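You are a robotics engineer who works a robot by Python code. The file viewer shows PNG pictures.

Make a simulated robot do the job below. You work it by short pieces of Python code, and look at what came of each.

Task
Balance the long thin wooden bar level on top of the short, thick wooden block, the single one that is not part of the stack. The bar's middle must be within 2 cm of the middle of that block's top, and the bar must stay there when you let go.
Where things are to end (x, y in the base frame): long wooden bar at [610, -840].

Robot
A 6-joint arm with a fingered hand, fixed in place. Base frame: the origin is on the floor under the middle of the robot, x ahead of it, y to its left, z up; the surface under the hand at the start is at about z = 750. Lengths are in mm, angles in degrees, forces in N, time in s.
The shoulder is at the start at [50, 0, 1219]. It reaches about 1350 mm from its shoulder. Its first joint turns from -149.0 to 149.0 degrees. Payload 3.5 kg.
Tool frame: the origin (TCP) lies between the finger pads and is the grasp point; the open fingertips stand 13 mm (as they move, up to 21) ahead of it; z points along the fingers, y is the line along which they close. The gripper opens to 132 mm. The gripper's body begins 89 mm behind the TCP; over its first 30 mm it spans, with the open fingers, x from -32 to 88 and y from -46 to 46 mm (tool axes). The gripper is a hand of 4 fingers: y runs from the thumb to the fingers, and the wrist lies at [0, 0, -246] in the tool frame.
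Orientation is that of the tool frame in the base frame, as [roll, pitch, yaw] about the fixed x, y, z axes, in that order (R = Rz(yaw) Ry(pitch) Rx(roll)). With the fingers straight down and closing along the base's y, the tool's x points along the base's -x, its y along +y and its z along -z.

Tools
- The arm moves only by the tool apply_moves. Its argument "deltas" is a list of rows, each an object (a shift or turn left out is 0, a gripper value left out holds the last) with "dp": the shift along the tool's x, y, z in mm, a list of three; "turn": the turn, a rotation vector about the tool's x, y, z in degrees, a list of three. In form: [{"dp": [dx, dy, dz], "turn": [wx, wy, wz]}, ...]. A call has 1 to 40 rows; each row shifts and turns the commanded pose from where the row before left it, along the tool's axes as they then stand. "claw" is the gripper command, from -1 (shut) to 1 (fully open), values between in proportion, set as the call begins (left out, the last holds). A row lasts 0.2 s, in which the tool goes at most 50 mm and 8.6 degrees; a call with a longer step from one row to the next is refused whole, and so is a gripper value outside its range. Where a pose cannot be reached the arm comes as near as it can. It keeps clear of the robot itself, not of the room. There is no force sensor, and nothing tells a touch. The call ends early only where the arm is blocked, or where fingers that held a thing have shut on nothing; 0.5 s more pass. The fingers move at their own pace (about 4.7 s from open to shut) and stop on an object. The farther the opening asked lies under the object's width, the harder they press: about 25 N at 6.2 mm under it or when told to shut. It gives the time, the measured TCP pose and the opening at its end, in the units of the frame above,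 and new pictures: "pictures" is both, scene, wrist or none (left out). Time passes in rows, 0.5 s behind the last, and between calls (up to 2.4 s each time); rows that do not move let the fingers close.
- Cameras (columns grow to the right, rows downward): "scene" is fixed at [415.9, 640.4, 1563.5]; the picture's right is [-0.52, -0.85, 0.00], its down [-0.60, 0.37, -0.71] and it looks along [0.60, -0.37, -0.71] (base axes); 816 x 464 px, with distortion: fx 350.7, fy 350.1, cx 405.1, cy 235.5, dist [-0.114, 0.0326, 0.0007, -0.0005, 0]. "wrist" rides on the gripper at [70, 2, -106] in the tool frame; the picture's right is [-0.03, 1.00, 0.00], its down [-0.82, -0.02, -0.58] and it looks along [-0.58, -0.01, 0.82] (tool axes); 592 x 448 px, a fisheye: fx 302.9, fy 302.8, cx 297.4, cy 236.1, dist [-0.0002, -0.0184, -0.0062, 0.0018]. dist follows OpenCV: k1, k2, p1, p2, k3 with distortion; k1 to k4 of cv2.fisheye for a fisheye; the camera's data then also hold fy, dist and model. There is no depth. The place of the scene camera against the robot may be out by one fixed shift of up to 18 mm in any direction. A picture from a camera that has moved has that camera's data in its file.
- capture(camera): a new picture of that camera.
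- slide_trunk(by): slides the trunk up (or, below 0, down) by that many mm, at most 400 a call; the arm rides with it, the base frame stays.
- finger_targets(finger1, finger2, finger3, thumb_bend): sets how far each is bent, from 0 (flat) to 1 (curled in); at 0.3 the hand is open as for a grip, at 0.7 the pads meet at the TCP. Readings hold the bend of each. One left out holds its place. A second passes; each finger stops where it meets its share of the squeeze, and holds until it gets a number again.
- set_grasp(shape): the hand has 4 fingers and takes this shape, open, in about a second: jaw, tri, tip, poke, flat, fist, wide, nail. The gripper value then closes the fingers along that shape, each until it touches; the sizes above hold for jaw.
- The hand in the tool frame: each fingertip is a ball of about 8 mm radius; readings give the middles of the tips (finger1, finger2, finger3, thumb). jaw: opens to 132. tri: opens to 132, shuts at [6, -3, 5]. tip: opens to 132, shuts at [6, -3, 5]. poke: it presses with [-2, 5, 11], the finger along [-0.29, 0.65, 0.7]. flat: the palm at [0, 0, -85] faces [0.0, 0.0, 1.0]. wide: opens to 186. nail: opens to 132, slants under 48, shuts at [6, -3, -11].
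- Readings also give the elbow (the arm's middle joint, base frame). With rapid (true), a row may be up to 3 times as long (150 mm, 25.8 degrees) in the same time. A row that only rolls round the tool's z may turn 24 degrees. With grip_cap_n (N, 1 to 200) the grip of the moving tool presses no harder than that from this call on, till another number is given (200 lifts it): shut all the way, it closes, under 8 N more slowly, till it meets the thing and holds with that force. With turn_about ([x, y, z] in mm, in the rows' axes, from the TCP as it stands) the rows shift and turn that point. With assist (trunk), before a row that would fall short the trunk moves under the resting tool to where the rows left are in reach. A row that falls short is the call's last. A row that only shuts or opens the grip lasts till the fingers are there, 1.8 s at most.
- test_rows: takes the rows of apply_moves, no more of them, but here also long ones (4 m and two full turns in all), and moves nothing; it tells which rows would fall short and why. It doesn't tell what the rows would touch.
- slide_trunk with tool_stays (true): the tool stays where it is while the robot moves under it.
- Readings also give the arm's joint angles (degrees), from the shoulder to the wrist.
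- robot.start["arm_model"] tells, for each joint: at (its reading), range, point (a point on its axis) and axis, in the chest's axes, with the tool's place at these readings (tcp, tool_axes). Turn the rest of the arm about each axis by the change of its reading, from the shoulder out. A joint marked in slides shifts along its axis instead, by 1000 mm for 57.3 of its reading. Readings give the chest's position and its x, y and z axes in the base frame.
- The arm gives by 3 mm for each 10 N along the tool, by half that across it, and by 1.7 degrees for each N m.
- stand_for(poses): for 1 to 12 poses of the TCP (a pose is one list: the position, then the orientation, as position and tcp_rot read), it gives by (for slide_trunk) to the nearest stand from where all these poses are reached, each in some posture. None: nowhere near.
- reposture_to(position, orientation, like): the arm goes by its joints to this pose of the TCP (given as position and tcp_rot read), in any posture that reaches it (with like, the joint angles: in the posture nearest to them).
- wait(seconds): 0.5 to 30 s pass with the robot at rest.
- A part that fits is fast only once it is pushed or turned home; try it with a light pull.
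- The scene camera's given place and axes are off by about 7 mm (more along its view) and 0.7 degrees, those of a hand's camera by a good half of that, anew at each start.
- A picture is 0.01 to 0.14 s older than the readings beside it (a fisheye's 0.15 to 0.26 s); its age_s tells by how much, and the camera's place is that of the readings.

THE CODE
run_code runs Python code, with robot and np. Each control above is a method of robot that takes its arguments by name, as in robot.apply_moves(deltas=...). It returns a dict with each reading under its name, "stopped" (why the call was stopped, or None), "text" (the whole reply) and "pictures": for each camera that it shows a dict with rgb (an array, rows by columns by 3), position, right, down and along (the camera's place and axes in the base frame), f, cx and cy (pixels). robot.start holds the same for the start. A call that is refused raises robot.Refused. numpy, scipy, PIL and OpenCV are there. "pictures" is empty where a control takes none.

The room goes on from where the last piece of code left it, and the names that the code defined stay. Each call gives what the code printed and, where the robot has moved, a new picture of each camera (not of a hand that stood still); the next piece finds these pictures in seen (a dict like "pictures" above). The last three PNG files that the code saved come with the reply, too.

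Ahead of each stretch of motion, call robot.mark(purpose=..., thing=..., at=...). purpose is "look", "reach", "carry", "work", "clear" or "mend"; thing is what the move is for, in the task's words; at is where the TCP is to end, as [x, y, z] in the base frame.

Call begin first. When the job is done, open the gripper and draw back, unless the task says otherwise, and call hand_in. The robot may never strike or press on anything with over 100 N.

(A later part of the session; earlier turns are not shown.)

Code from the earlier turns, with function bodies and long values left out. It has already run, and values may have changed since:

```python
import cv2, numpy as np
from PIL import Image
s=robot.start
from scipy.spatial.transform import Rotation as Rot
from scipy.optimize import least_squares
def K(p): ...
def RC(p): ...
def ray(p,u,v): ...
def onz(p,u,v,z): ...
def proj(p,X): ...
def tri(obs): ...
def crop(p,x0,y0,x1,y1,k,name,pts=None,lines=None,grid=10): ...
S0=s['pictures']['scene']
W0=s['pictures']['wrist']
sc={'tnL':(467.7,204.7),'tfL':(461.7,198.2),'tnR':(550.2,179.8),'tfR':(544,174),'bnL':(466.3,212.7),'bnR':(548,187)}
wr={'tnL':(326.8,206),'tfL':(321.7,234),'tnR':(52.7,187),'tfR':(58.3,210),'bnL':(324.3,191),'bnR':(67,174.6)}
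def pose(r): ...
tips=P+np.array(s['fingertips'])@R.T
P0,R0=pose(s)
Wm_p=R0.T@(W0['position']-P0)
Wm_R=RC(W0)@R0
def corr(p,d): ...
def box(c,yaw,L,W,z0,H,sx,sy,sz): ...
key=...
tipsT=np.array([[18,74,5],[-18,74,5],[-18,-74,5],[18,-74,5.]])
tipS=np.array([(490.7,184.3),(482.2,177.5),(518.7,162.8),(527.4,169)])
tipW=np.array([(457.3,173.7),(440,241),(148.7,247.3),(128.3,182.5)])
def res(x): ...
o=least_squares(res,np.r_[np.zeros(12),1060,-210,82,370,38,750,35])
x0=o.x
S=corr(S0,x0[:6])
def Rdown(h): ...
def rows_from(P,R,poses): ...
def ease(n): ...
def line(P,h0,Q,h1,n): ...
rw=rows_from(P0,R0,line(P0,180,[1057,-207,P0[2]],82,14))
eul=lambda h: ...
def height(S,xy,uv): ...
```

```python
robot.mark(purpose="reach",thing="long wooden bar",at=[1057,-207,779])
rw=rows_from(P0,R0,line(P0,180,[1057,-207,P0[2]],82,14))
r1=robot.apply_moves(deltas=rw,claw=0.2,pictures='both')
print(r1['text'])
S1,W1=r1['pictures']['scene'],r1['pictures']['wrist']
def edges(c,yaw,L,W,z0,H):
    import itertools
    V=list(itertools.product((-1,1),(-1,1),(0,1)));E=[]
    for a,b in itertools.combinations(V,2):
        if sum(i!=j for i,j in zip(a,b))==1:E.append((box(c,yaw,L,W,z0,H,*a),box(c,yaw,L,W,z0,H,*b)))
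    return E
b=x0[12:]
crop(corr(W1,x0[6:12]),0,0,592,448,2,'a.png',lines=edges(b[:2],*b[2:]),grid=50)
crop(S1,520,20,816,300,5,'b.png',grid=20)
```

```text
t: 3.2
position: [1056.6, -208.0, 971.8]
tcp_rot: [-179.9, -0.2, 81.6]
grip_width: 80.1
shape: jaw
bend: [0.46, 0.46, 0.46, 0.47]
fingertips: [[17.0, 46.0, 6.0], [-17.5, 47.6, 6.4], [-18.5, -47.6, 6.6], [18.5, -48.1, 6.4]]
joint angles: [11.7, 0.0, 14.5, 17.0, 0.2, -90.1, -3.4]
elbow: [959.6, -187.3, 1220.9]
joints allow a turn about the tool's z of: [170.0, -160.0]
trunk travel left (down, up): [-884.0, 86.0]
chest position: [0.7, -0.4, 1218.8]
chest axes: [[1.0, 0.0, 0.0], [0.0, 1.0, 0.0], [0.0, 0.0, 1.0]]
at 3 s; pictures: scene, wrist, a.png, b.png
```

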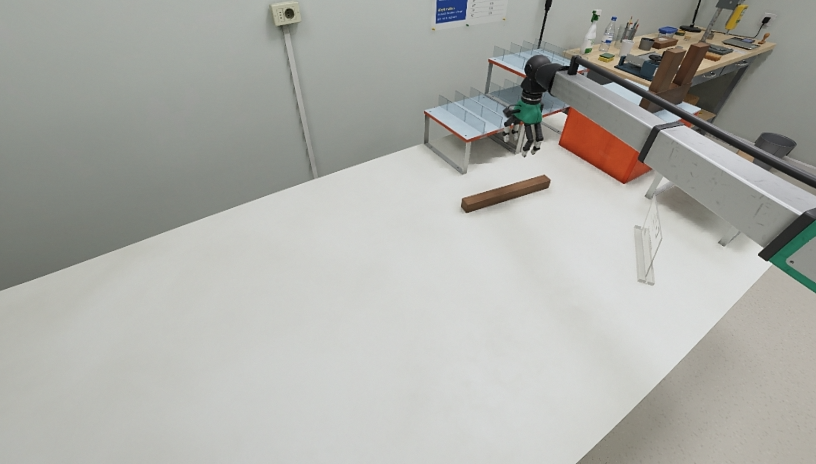

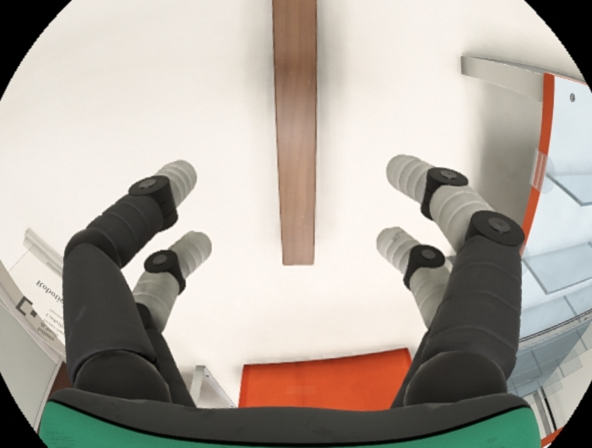

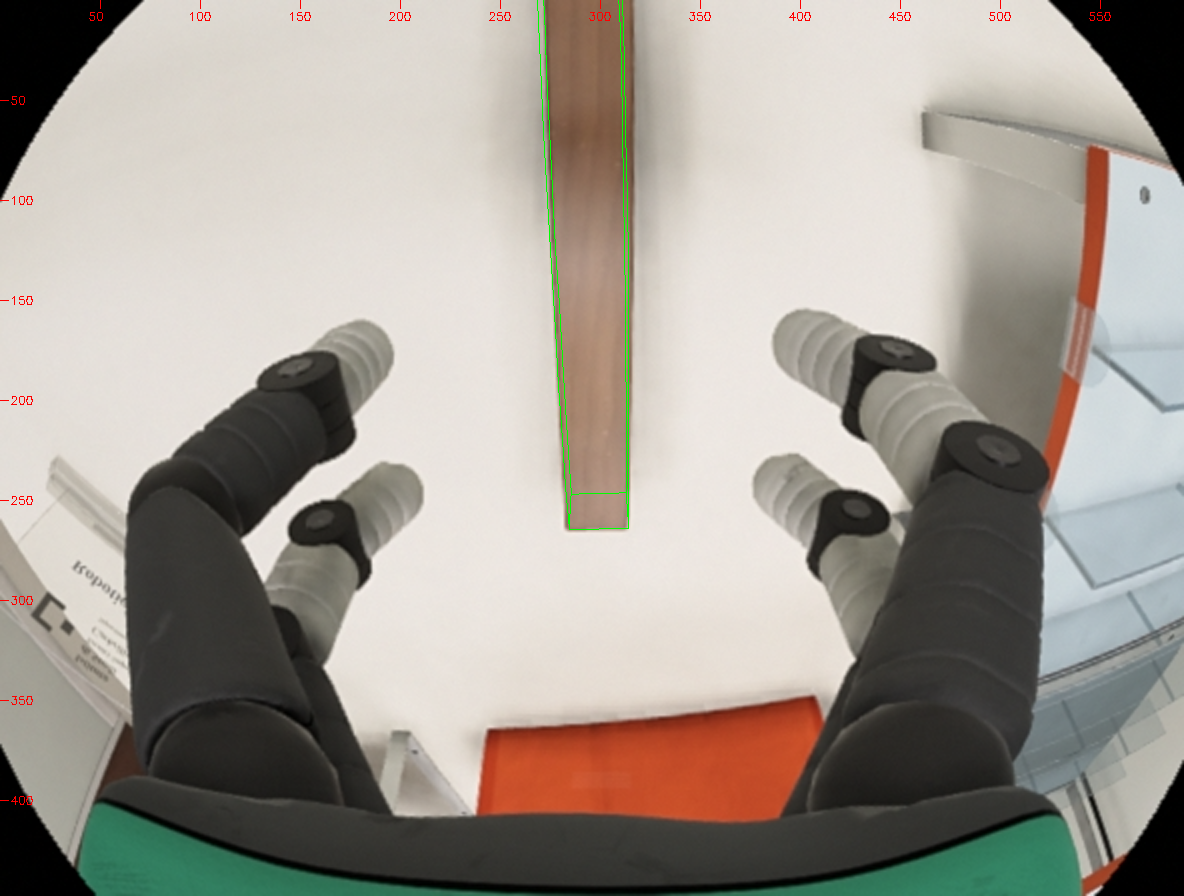

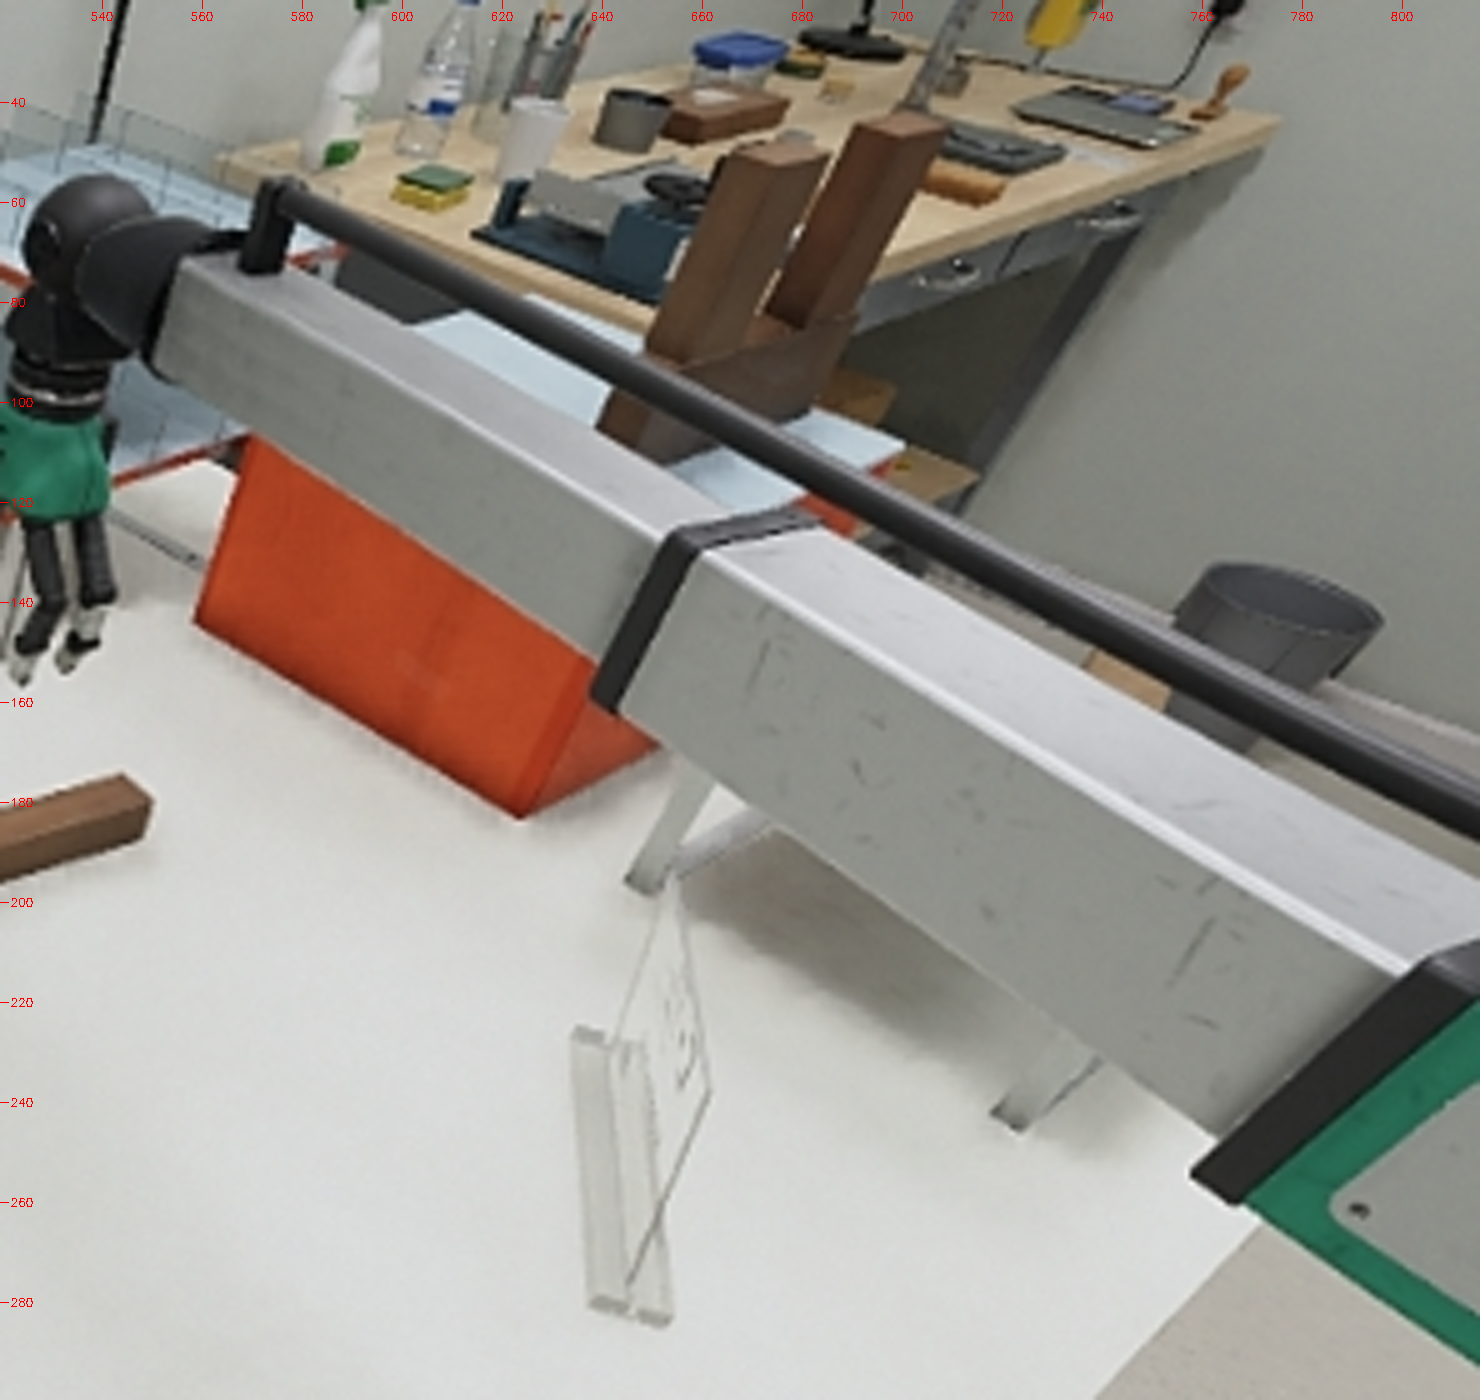

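```python
r2=robot.slide_trunk(by=-194)
print(r2['text'])
S2=robot.capture(camera='scene')['pictures']['scene'];W2=robot.capture(camera='wrist')['pictures']['wrist']
crop(corr(W2,x0[6:12]),0,0,592,448,2,'a.png',lines=edges(b[:2],*b[2:]),grid=50)
crop(S2,660,115,816,225,9,'b.png',grid=10)
crop(S2,450,130,570,225,10,'c.png',grid=10)
```

```text
t: 5.9
position: [1056.6, -207.4, 777.6]
tcp_rot: [-179.9, -0.3, 81.8]
grip_width: 80.1
shape: jaw
bend: [0.46, 0.46, 0.46, 0.47]
fingertips: [[17.0, 46.0, 6.0], [-17.5, 47.6, 6.4], [-18.5, -47.6, 6.6], [18.5, -48.1, 6.4]]
joint angles: [11.7, 0.0, 14.5, 16.9, 0.2, -90.1, -3.6]
elbow: [959.9, -187.4, 1025.2]
trunk travel left (down, up): [-690.0, 280.0]
chest position: [-0.2, 0.1, 1024.9]
chest axes: [[1.0, 0.0, 0.0], [0.0, 1.0, 0.0], [0.0, 0.0, 1.0]]
at 6 s; pictures: scene, wrist, a.png, b.png, c.png
```

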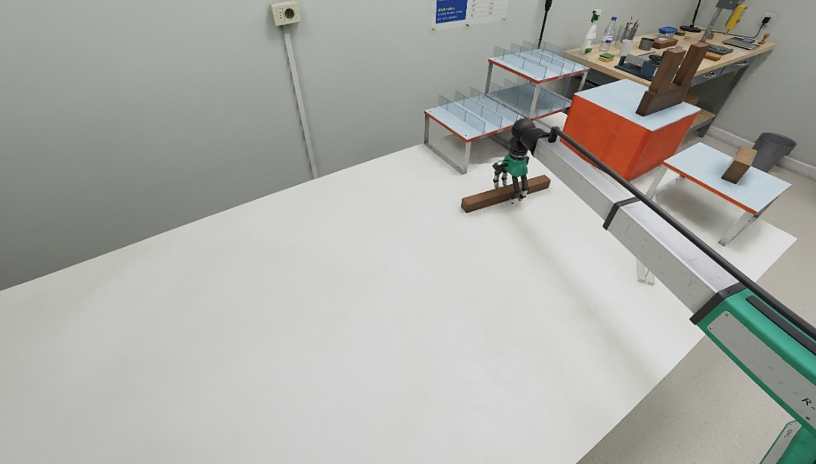

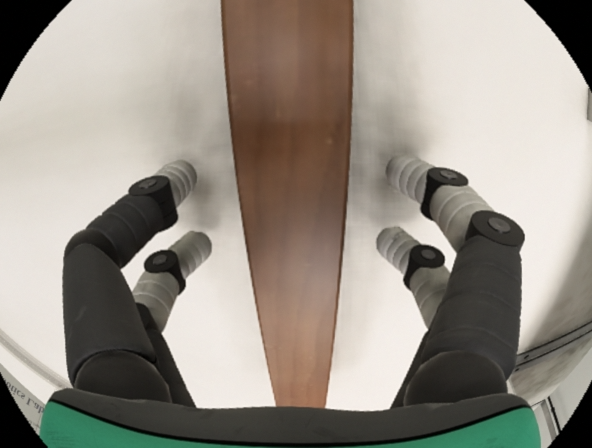

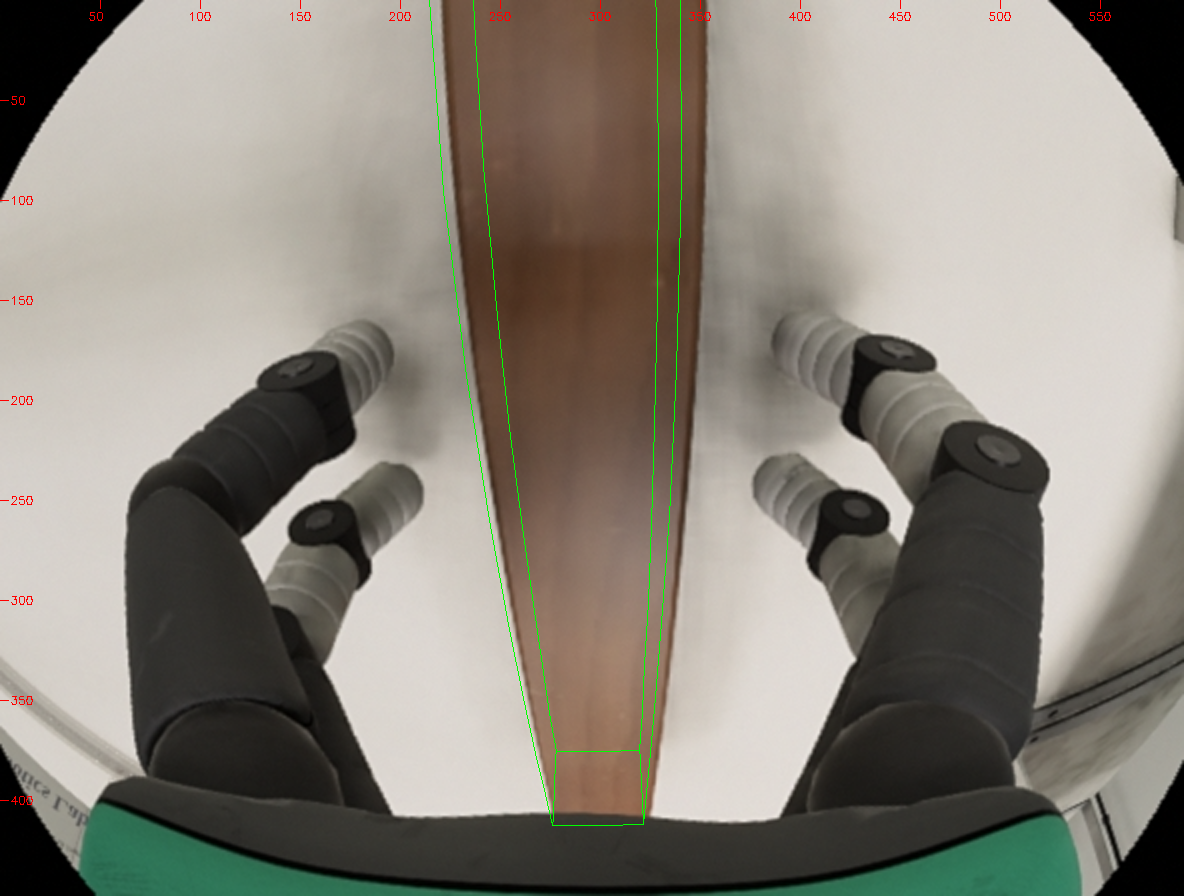

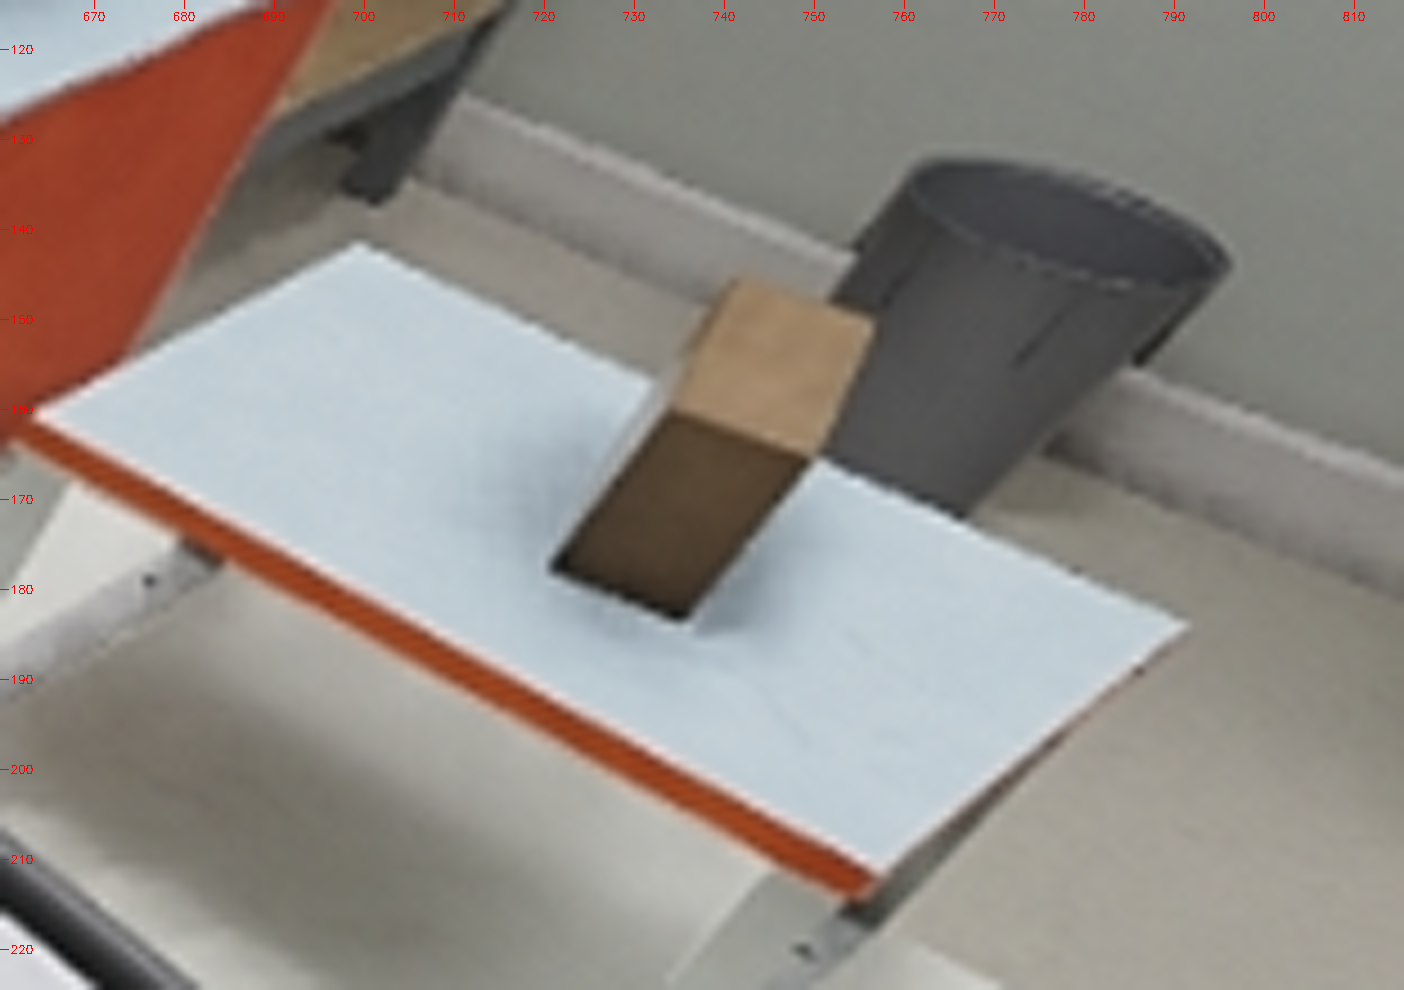

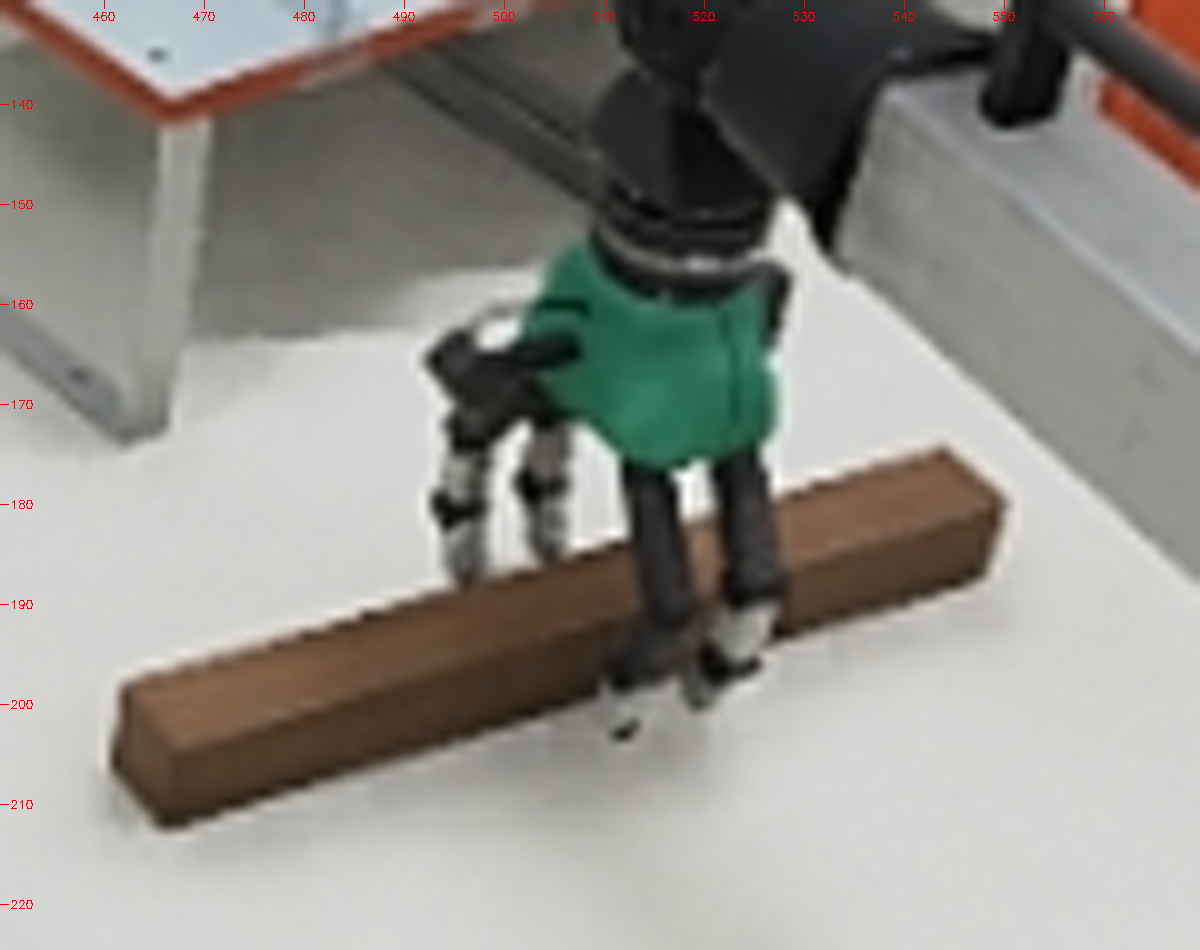

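```python
r3=robot.apply_moves(deltas=[{}],claw=-1,pictures='both')
print(r3['text'])
S3,W3=r3['pictures']['scene'],r3['pictures']['wrist']
# stand: legs on the table, top above them
print('legs',onz(S,648.5,198.5,751),onz(S,723.5,246,751))
for z in (880,890,900,910,920):
    print(z,[onz(S,u,v,z) for u,v in [(662.5,160.3),(757.3,212),(792,184),(699.5,141.3)]])
blk={(1,-1,1):(734.3,160),(1,1,1):(750,165.5),(-1,1,1):(757,150.3),(-1,-1,1):(741.8,145.3),(1,-1,0):(720.5,178.2),(1,1,0):(735.8,184)}
for zb in (890,900,910,920):
    f=lambda x:np.concatenate([proj(S,box(x[:2],x[2],x[3],x[4],zb,x[5],*k))[0]-v for k,v in blk.items()])
    o=least_squares(f,[610,-840,102,100,50,70]);print(zb,o.x,np.abs(o.fun).max())
```

```text
t: 8.4
position: [1056.8, -207.4, 777.2]
tcp_rot: [-179.9, -0.3, 81.8]
grip_width: 33.1
shape: jaw
bend: [0.59, 0.59, 0.61, 0.6]
fingertips: [[18.4, 26.9, 4.9], [-17.7, 25.7, 5.0], [-18.2, -23.1, 4.4], [17.5, -22.4, 5.2]]
joint angles: [11.7, 0.0, 14.5, 16.9, 0.2, -90.1, -3.6]
elbow: [959.9, -187.4, 1025.2]
joints allow a turn about the tool's z of: [170.0, -160.0]
trunk travel left (down, up): [-690.0, 280.0]
chest position: [0.1, -0.0, 1024.9]
chest axes: [[1.0, 0.0, -0.0003], [0.0, 1.0, 0.0001], [0.0003, -0.0001, 1.0]]
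legs [ 757.1 -688.6  751. ] [ 463.2 -684.2  751. ]
880 [array([ 801. , -752.1,  880. ]), array([ 461.4, -745.8,  880. ]), array([  457.2, -1047.4,   880. ]), array([  795.8, -1053.2,   880. ])]
890 [array([ 795.2, -731.6,  890. ]), array([ 460.5, -725.4,  890. ]), array([  456.4, -1022.6,   890. ]), array([  790. , -1028.3,   890. ])]
900 [array([ 789.3, -711.2,  900. ]), array([ 459.7, -705. ,  900. ]), array([ 455.6, -997.8,  900. ]), array([  784.3, -1003.4,   900. ])]
910 [array([ 783.5, -690.7,  910. ]), array([ 458.8, -684.7,  910. ]), array([ 454.8, -973. ,  910. ]), array([ 778.5, -978.5,  910. ])]
920 [array([ 777.7, -670.2,  920. ]), array([ 458. , -664.3,  920. ]), array([ 454. , -948.2,  920. ]), array([ 772.7, -953.6,  920. ])]
890 [ 608.4 -897.   102.   145.8   48.1   76.4] 0.3612969834523483
900 [ 605.3 -874.1  102.   143.6   47.4   75.3] 0.3612970564099669
910 [ 602.3 -851.2  102.   141.4   46.6   74.2] 0.36129703059498297
920 [ 599.2 -828.2  102.   139.3   45.9   73. ] 0.3612969058708586
at 8 s; pictures: scene, wrist
```

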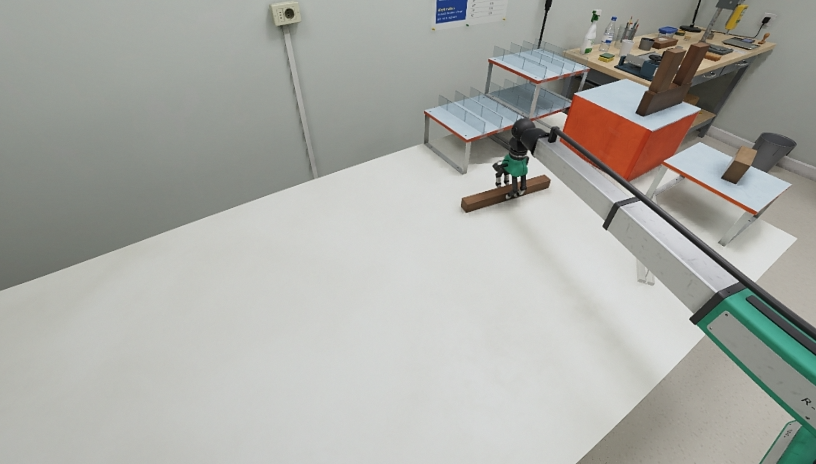

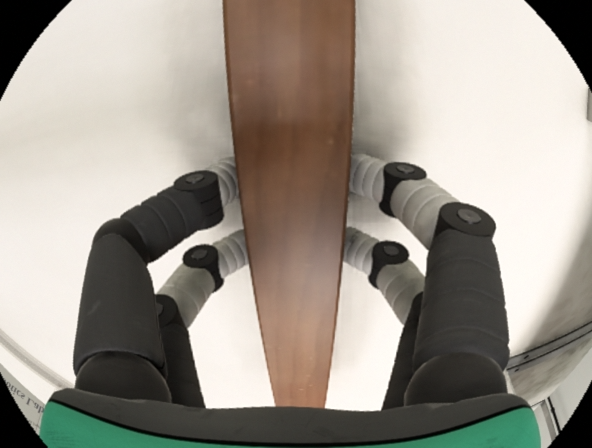

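```python
robot.mark(purpose="carry",thing="long wooden bar",at=[610,-840,1014])
r4=robot.slide_trunk(by=275)
print(r4['text'])
S4=robot.capture(camera='scene')['pictures']['scene'];W4=robot.capture(camera='wrist')['pictures']['wrist']
dz=r4['position'][2]-r3['position'][2]
crop(corr(S4,x0[:6]),460,60,620,180,8,'a.png',lines=edges(b[:2],b[2],b[3],b[4],b[5]+dz,b[6]))
```

```text
t: 10.3
position: [1056.8, -206.5, 875.0]
tcp_rot: [-179.9, -0.3, 81.8]
grip_width: 4.0
shape: jaw
bend: [0.7, 0.68, 0.69, 0.69]
fingertips: [[17.5, 8.7, 4.2], [-18.1, 11.4, 5.6], [-18.0, -9.2, 5.5], [17.8, -10.2, 5.1]]
joint angles: [11.7, 0.0, 14.5, 16.9, 0.2, -90.1, -3.5]
elbow: [958.3, -186.5, 1123.9]
trunk travel left (down, up): [-788.0, 182.0]
chest position: [0.9, -0.3, 1121.0]
chest axes: [[1.0, 0.0, -0.0005], [0.0, 1.0, 0.0], [0.0005, 0.0, 1.0]]
stopped: the held thing left the tool; the commanded pose is now the measured one
at 10 s; pictures: scene, wrist, a.png
```

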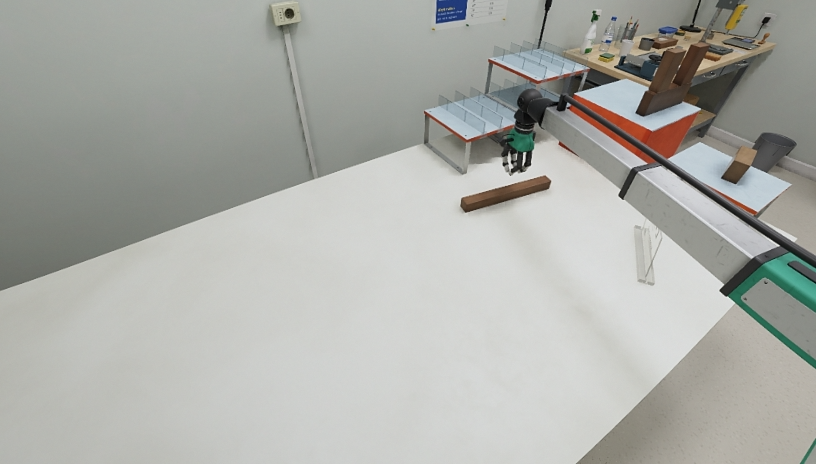

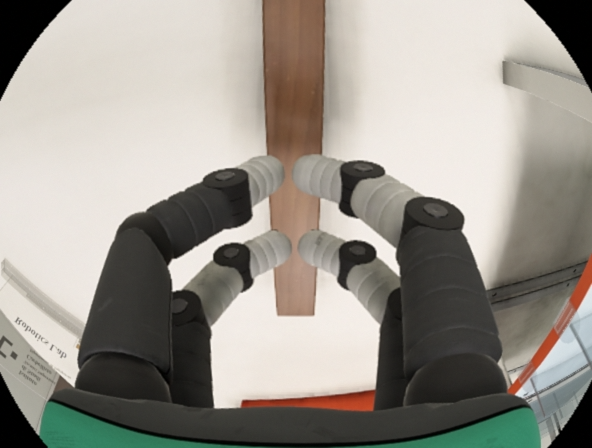

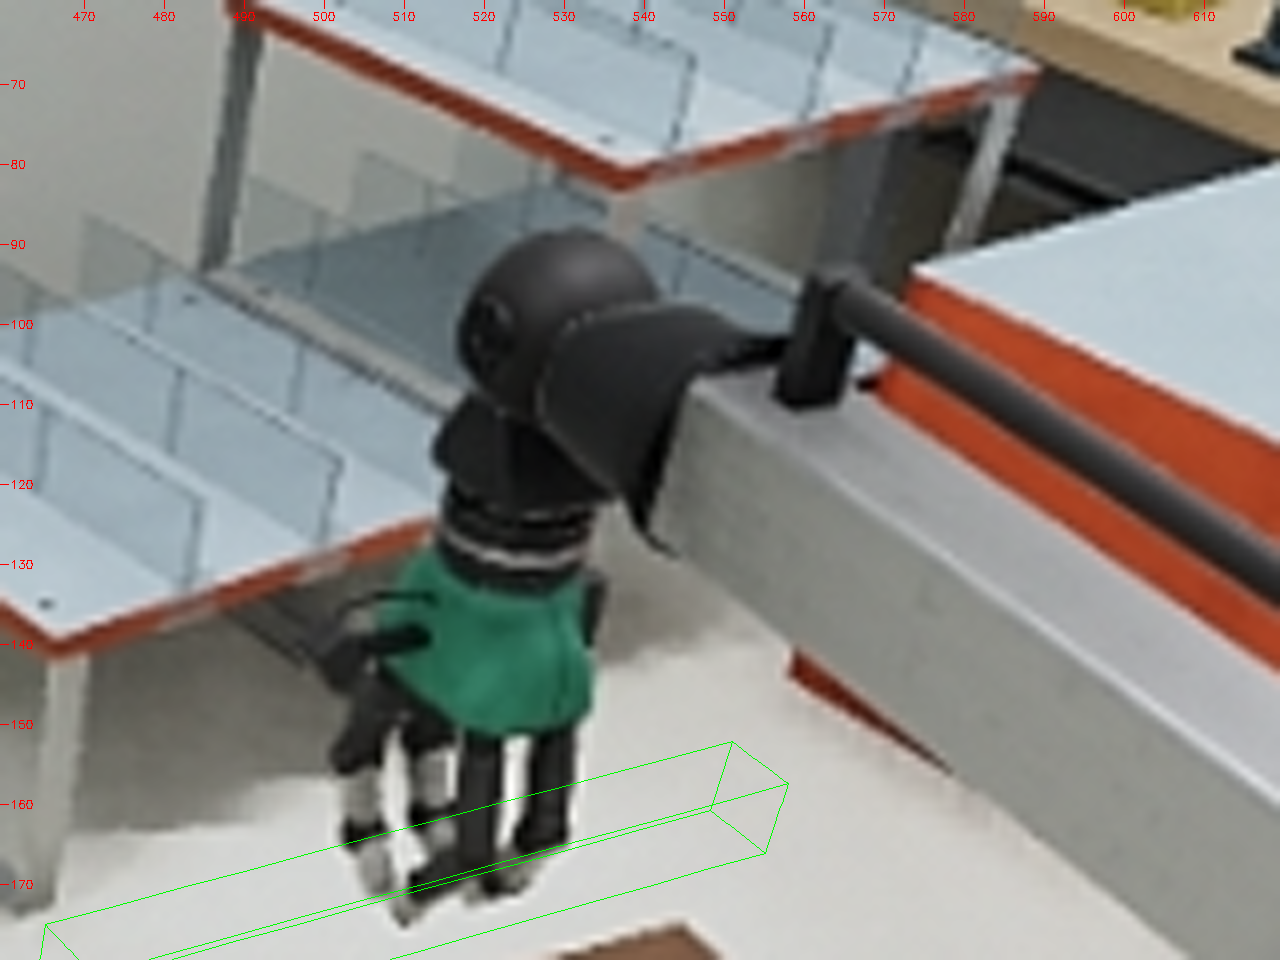

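```python
def bar_edges(p,rows):
    im=p['rgb'].astype(float);g=im[:,:,2];out=[]
    for v in rows:
        l=g[v-1:v+2].mean(0);red=(im[v-1:v+2,:,0]-im[v-1:v+2,:,2]).mean(0)/(im[v-1:v+2,:,0].mean(0)+1)
        e=[]
        for sg in (-1,1):
            u=294
            while red[u]>0.14: u+=sg
            us=np.arange(u-5,u+6);d=sg*(l[us+1]-l[us-1]);i=d.argmax();w=np.clip(d[max(i-1,0):i+2],0,None)
            e.append((us[max(i-1,0):i+2]*w).sum()/w.sum())
        out.append((v,*e))
    return np.array(out)
E={}
for n,p,rows in [('W1',W1,range(10,260,30)),('W2',W2,range(10,400,30)),('W3',W3,[10,40,70,100,130,300,340,370]),('W4',W4,[10,40,70,100,130,290,305])]:
    E[n]=bar_edges(p,rows);print(n,E[n].T)
    q=corr(p,x0[6:12])
    for z in (780,790,800):
        print('  z',z,np.array([np.linalg.norm(onz(q,a,v,z)-onz(q,c,v,z)) for v,a,c in E[n]]))
crop(W3,150,120,450,330,5,'a.png',grid=20)
crop(S3,480,150,550,215,16,'b.png')
crop(S4,450,160,560,225,12,'c.png',pts=list(sc.values()))
```

```text
W1 [[ 10.   40.   70.  100.  130.  160.  190.  220.  250. ]
 [271.9 272.3 273.6 274.1 275.6 276.7 278.  279.8 281.7]
 [316.4 316.7 316.3 316.8 316.5 315.9 315.7 314.5 314.2]]
  z 780 [41.1 41.5 40.7 41.8 41.4 41.3 41.9 40.8 40.9]
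  z 790 [39.7 40.2 39.3 40.5 40.1 40.  40.5 39.5 39.5]
  z 800 [38.4 38.8 38.  39.1 38.7 38.6 39.1 38.1 38.2]
W2 [[ 10.   40.   70.  100.  130.  160.  190.  220.  250.  280.  310.  340.
  370. ]
 [220.7 222.1 224.7 226.9 230.1 233.2 237.1 241.8 246.  251.  256.  261.8
  267.7]
 [353.  353.1 352.9 351.8 350.8 349.2 347.2 345.1 342.9 340.1 337.2 334.
  330. ]]
  z 780 [44.  44.  43.9 43.9 43.9 44.  43.9 43.6 43.8 43.7 43.9 43.8 43.7]
  z 790 [39.9 39.9 39.8 39.8 39.8 39.9 39.8 39.6 39.8 39.6 39.8 39.7 39.6]
  z 800 [35.8 35.8 35.7 35.8 35.7 35.8 35.7 35.5 35.7 35.5 35.7 35.6 35.5]
W3 [[ 10.   40.   70.  100.  130.  300.  340.  370. ]
 [222.3 223.9 225.9 228.1 231.1 254.3 261.7 267.2]
 [355.  354.8 354.1 353.1 351.8 338.2 334.  329.8]]
  z 780 [44.  43.9 43.8 43.9 43.8 43.7 43.7 43.7]
  z 790 [39.9 39.8 39.7 39.8 39.7 39.6 39.6 39.6]
  z 800 [35.8 35.7 35.6 35.7 35.6 35.5 35.5 35.5]
W4 [[ 10.   40.   70.  100.  130.  290.  305. ]
 [261.8 262.3 263.  264.  265.2 274.7 275.3]
 [324.9 324.4 323.8 323.2 322.3 315.7 314.3]]
  z 780 [39.4 39.2 39.2 39.2 39.1 39.1 39.1]
  z 790 [37.5 37.3 37.3 37.3 37.2 37.2 37.2]
  z 800 [35.5 35.4 35.4 35.3 35.3 35.3 35.3]
at 10 s; pictures: a.png, b.png, c.png
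```

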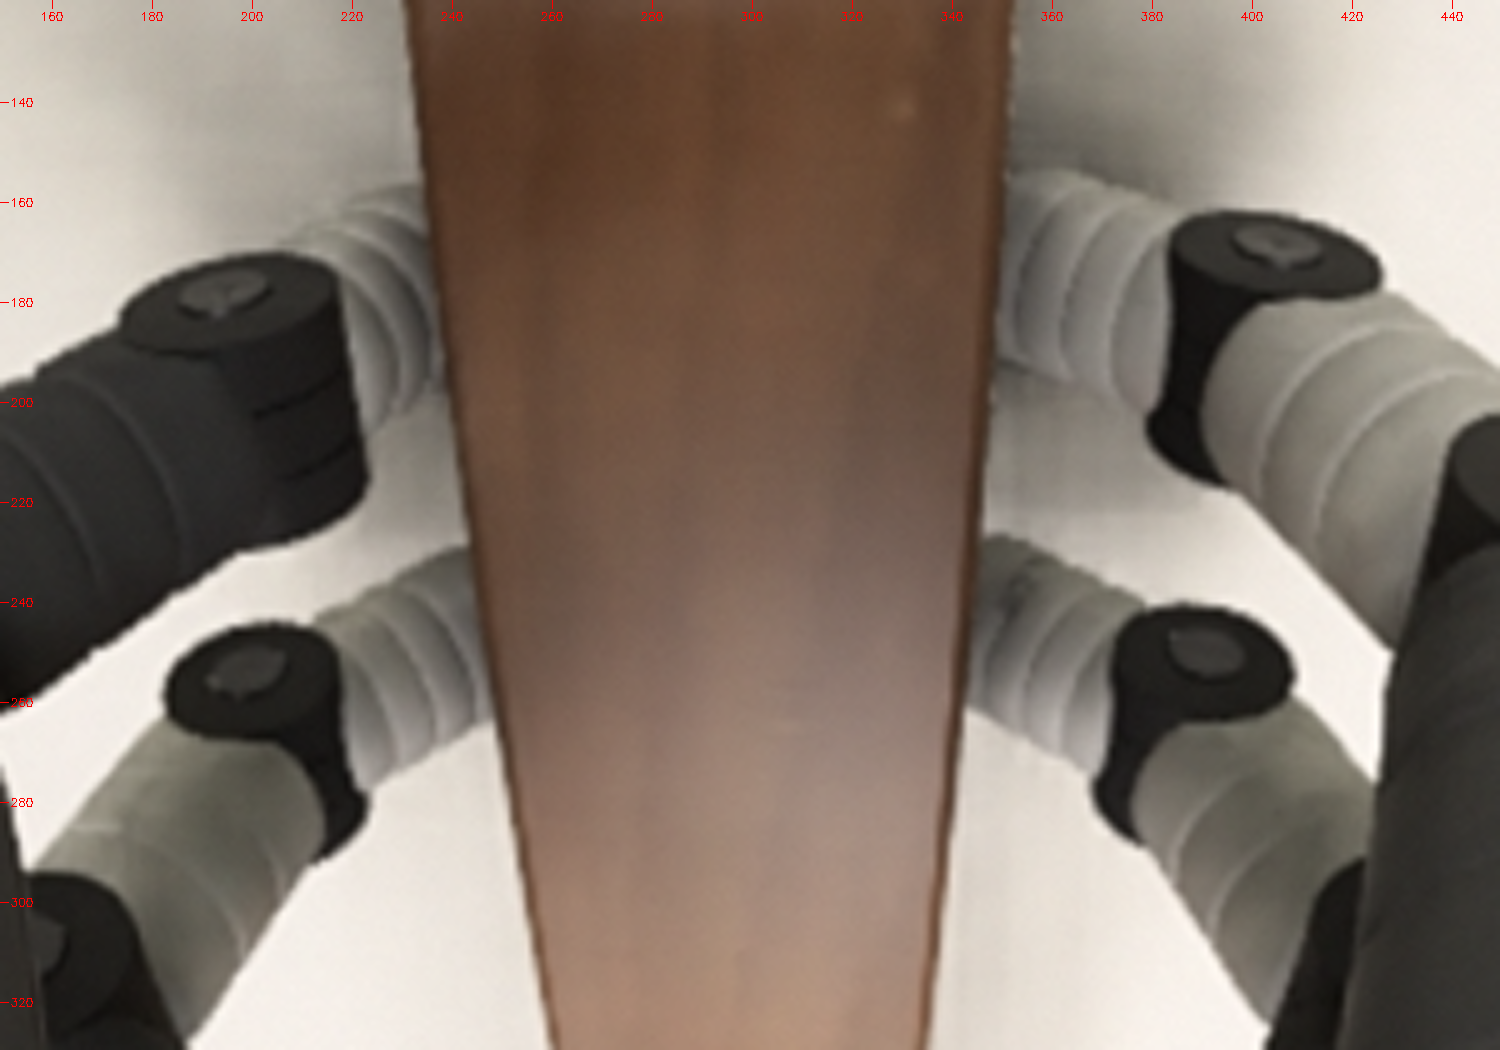

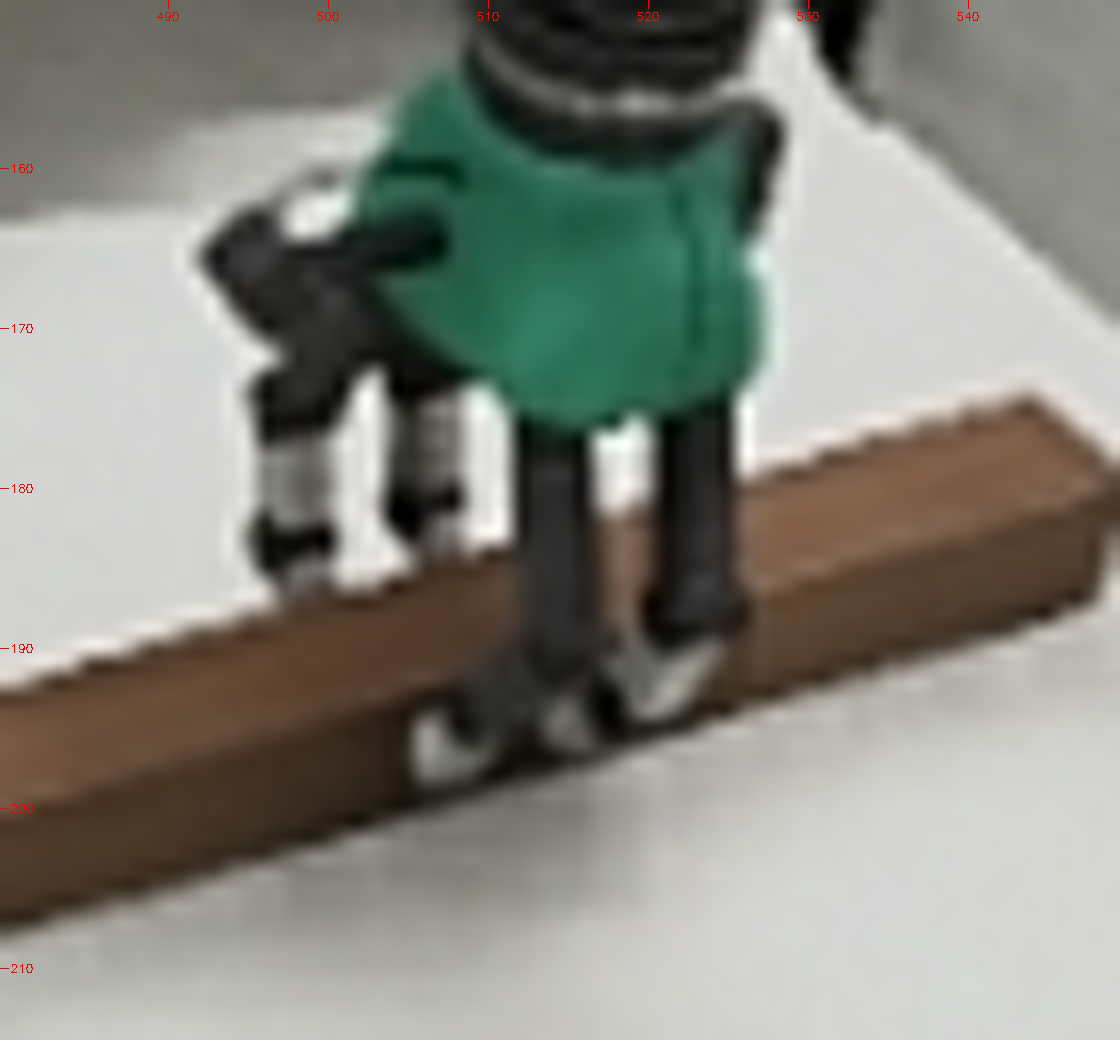

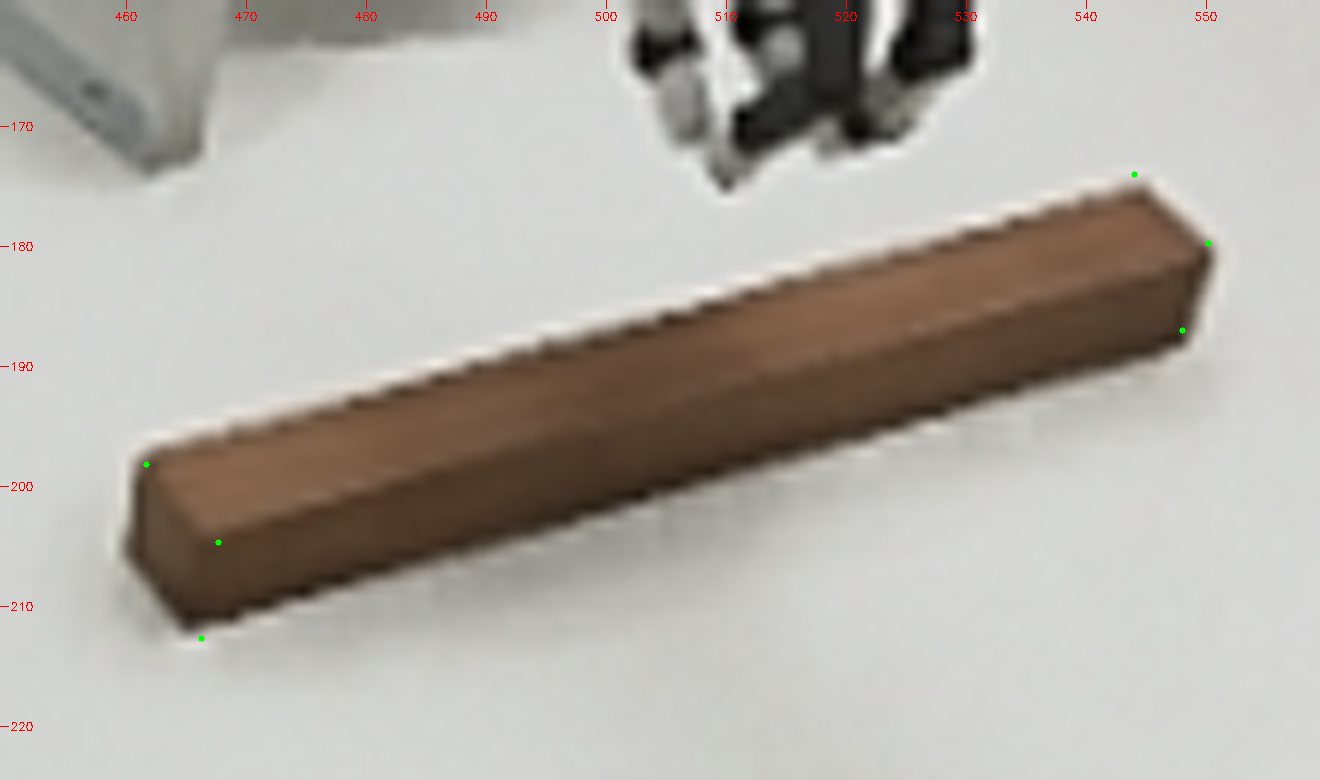

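```python
c=robot.capture(camera='wrist');print(c['text']);W5=c['pictures']['wrist']
print(W1['position'],W2['position'],W4['position'],W5['position'])
E['W5']=bar_edges(W5,[10,40,70,100,130,290,305]);print(E['W5'].T)
q=corr(W5,x0[6:12])
for z in (780,790,800):
    print('  z',z,np.array([np.linalg.norm(onz(q,a,v,z)-onz(q,c_,v,z)) for v,a,c_ in E['W5']]))
print([ (onz(q,a,v,790)+onz(q,c_,v,790))/2 for v,a,c_ in E['W5']])
def ortho(p,c,yaw,z,hl,hw,k=3):
    a=np.radians(yaw);e=np.array([np.cos(a),np.sin(a),0]);n=np.array([-np.sin(a),np.cos(a),0])
    U,V=np.meshgrid(np.arange(-hl,hl,1/k),np.arange(-hw,hw,1/k))
    X=np.r_[c,z]+U[...,None]*e-V[...,None]*n
    m=proj(p,X.reshape(-1,3)).reshape(*U.shape,2).astype(np.float32)
    return cv2.remap(np.ascontiguousarray(p['rgb']),m[...,0],m[...,1],cv2.INTER_CUBIC)
ims=[ortho(corr(p,x0[6:12]),b[:2],82,790,210,35,3.5) for p in (W0,W1,W2,W5)]
Image.fromarray(np.vstack(ims)).save('a.png')
```

```text
taken
[1068.5 -140.3 1078.5] [1068.4 -140.7  883.8] [1069.8 -139.4  980.4] [1069.8 -139.4  980.4]
[[ 10.   40.   70.  100.  130.  290.  305. ]
 [261.8 262.3 263.  264.  265.2 274.8 275.3]
 [324.9 324.4 323.8 323.2 322.3 315.7 314.3]]
  z 780 [39.4 39.2 39.2 39.2 39.1 39.1 39.1]
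  z 790 [37.5 37.3 37.3 37.2 37.2 37.2 37.2]
  z 800 [35.5 35.4 35.4 35.3 35.3 35.2 35.3]
[array([1075.1, -116.3,  790. ]), array([1071.7, -136. ,  790. ]), array([1068.5, -155.3,  790. ]), array([1065.3, -174.7,  790. ]), array([1062. , -194.7,  790. ]), array([1038.8, -337.2,  790. ]), array([1034.9, -357.3,  790. ])]
at 10 s; pictures: a.png
```

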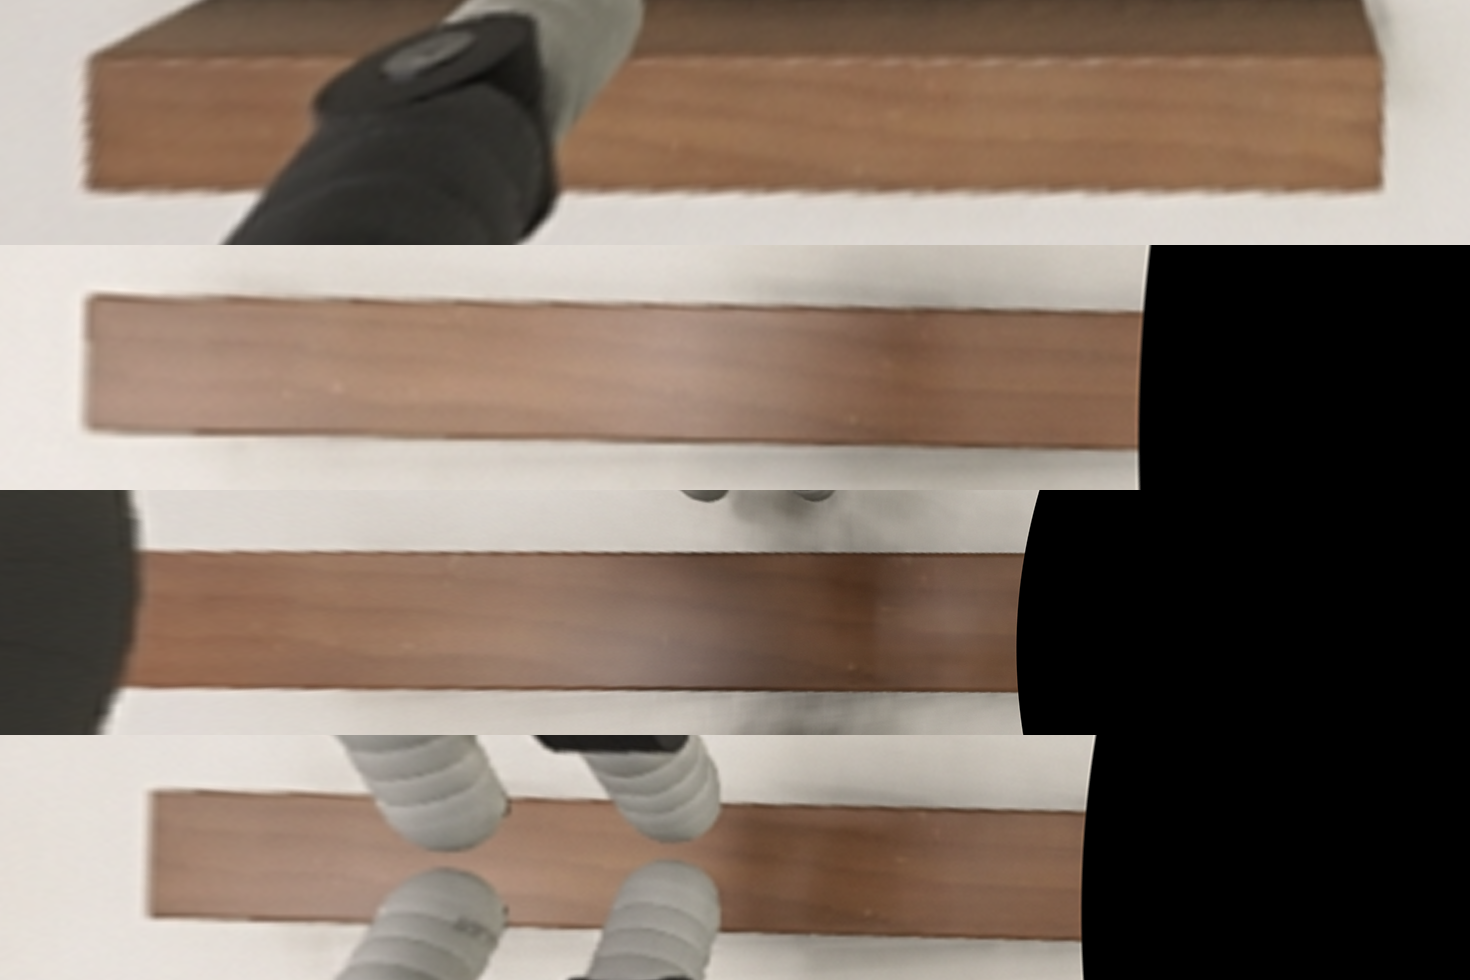

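```python
robot.mark(purpose="mend",thing="long wooden bar",at=[1059,-207,772])
r5=robot.apply_moves(deltas=[{'dp':[0,2/8,0],'turn':[0,0,1.1/8]}]*8,claw=0.0,pictures='wrist')
print(r5['text'])
W5=r5['pictures']['wrist']
def bar_in_tool(r,p,rows,W=39.75):
    P,R=pose(r);q=corr(p,x0[6:12]);o=R.T@(q['position']-P)
    e=bar_edges(p,rows)
    def f(x):
        out=[]
        for v,a,c in e:
            for u,sg in((a,-1),(c,1)):
                d=R.T@ray(q,u,v)
                t=(x[2]+np.radians(x[3])*o[0]-o[2])/(d[2]-np.radians(x[3])*d[0]);X=o+t*d
                out.append(X[1]-(x[0]+np.radians(x[1])*X[0]+sg*W/2))
        return out
    return np.round(least_squares(f,[0,0,0,0]).x,2).tolist()
RW=[10,40,70,100,130,300,340,370]
print('y, yaw, top z, pitch',bar_in_tool(r5,W5,[10,40,70,100,130,160,200,240,290,305]),bar_in_tool(r2,W2,RW),bar_in_tool(r3,W3,RW))
```

```text
t: 12.4
position: [1058.8, -207.3, 876.5]
tcp_rot: [-180.0, -0.2, 80.9]
grip_width: 66.1
shape: jaw
bend: [0.5, 0.5, 0.5, 0.51]
fingertips: [[17.9, 41.5, 5.2], [-17.8, 41.4, 5.0], [-17.9, -41.7, 6.2], [18.5, -41.0, 6.3]]
joint angles: [11.6, 0.0, 14.5, 17.0, 0.1, -90.1, -2.5]
elbow: [959.4, -186.9, 1124.1]
joints allow a turn about the tool's z of: [170.0, -170.0]
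trunk travel left (down, up): [-788.0, 182.0]
chest position: [0.9, -0.1, 1122.3]
chest axes: [[1.0, 0.0, 0.0001], [0.0, 1.0, 0.0], [-0.0001, 0.0, 1.0]]
y, yaw, top z, pitch [-1.29, 0.27, 86.04, 0.54] [3.01, 0.01, -12.42, 0.1] [3.24, 0.21, -12.64, 0.14]
at 12 s; pictures: scene, wrist
```

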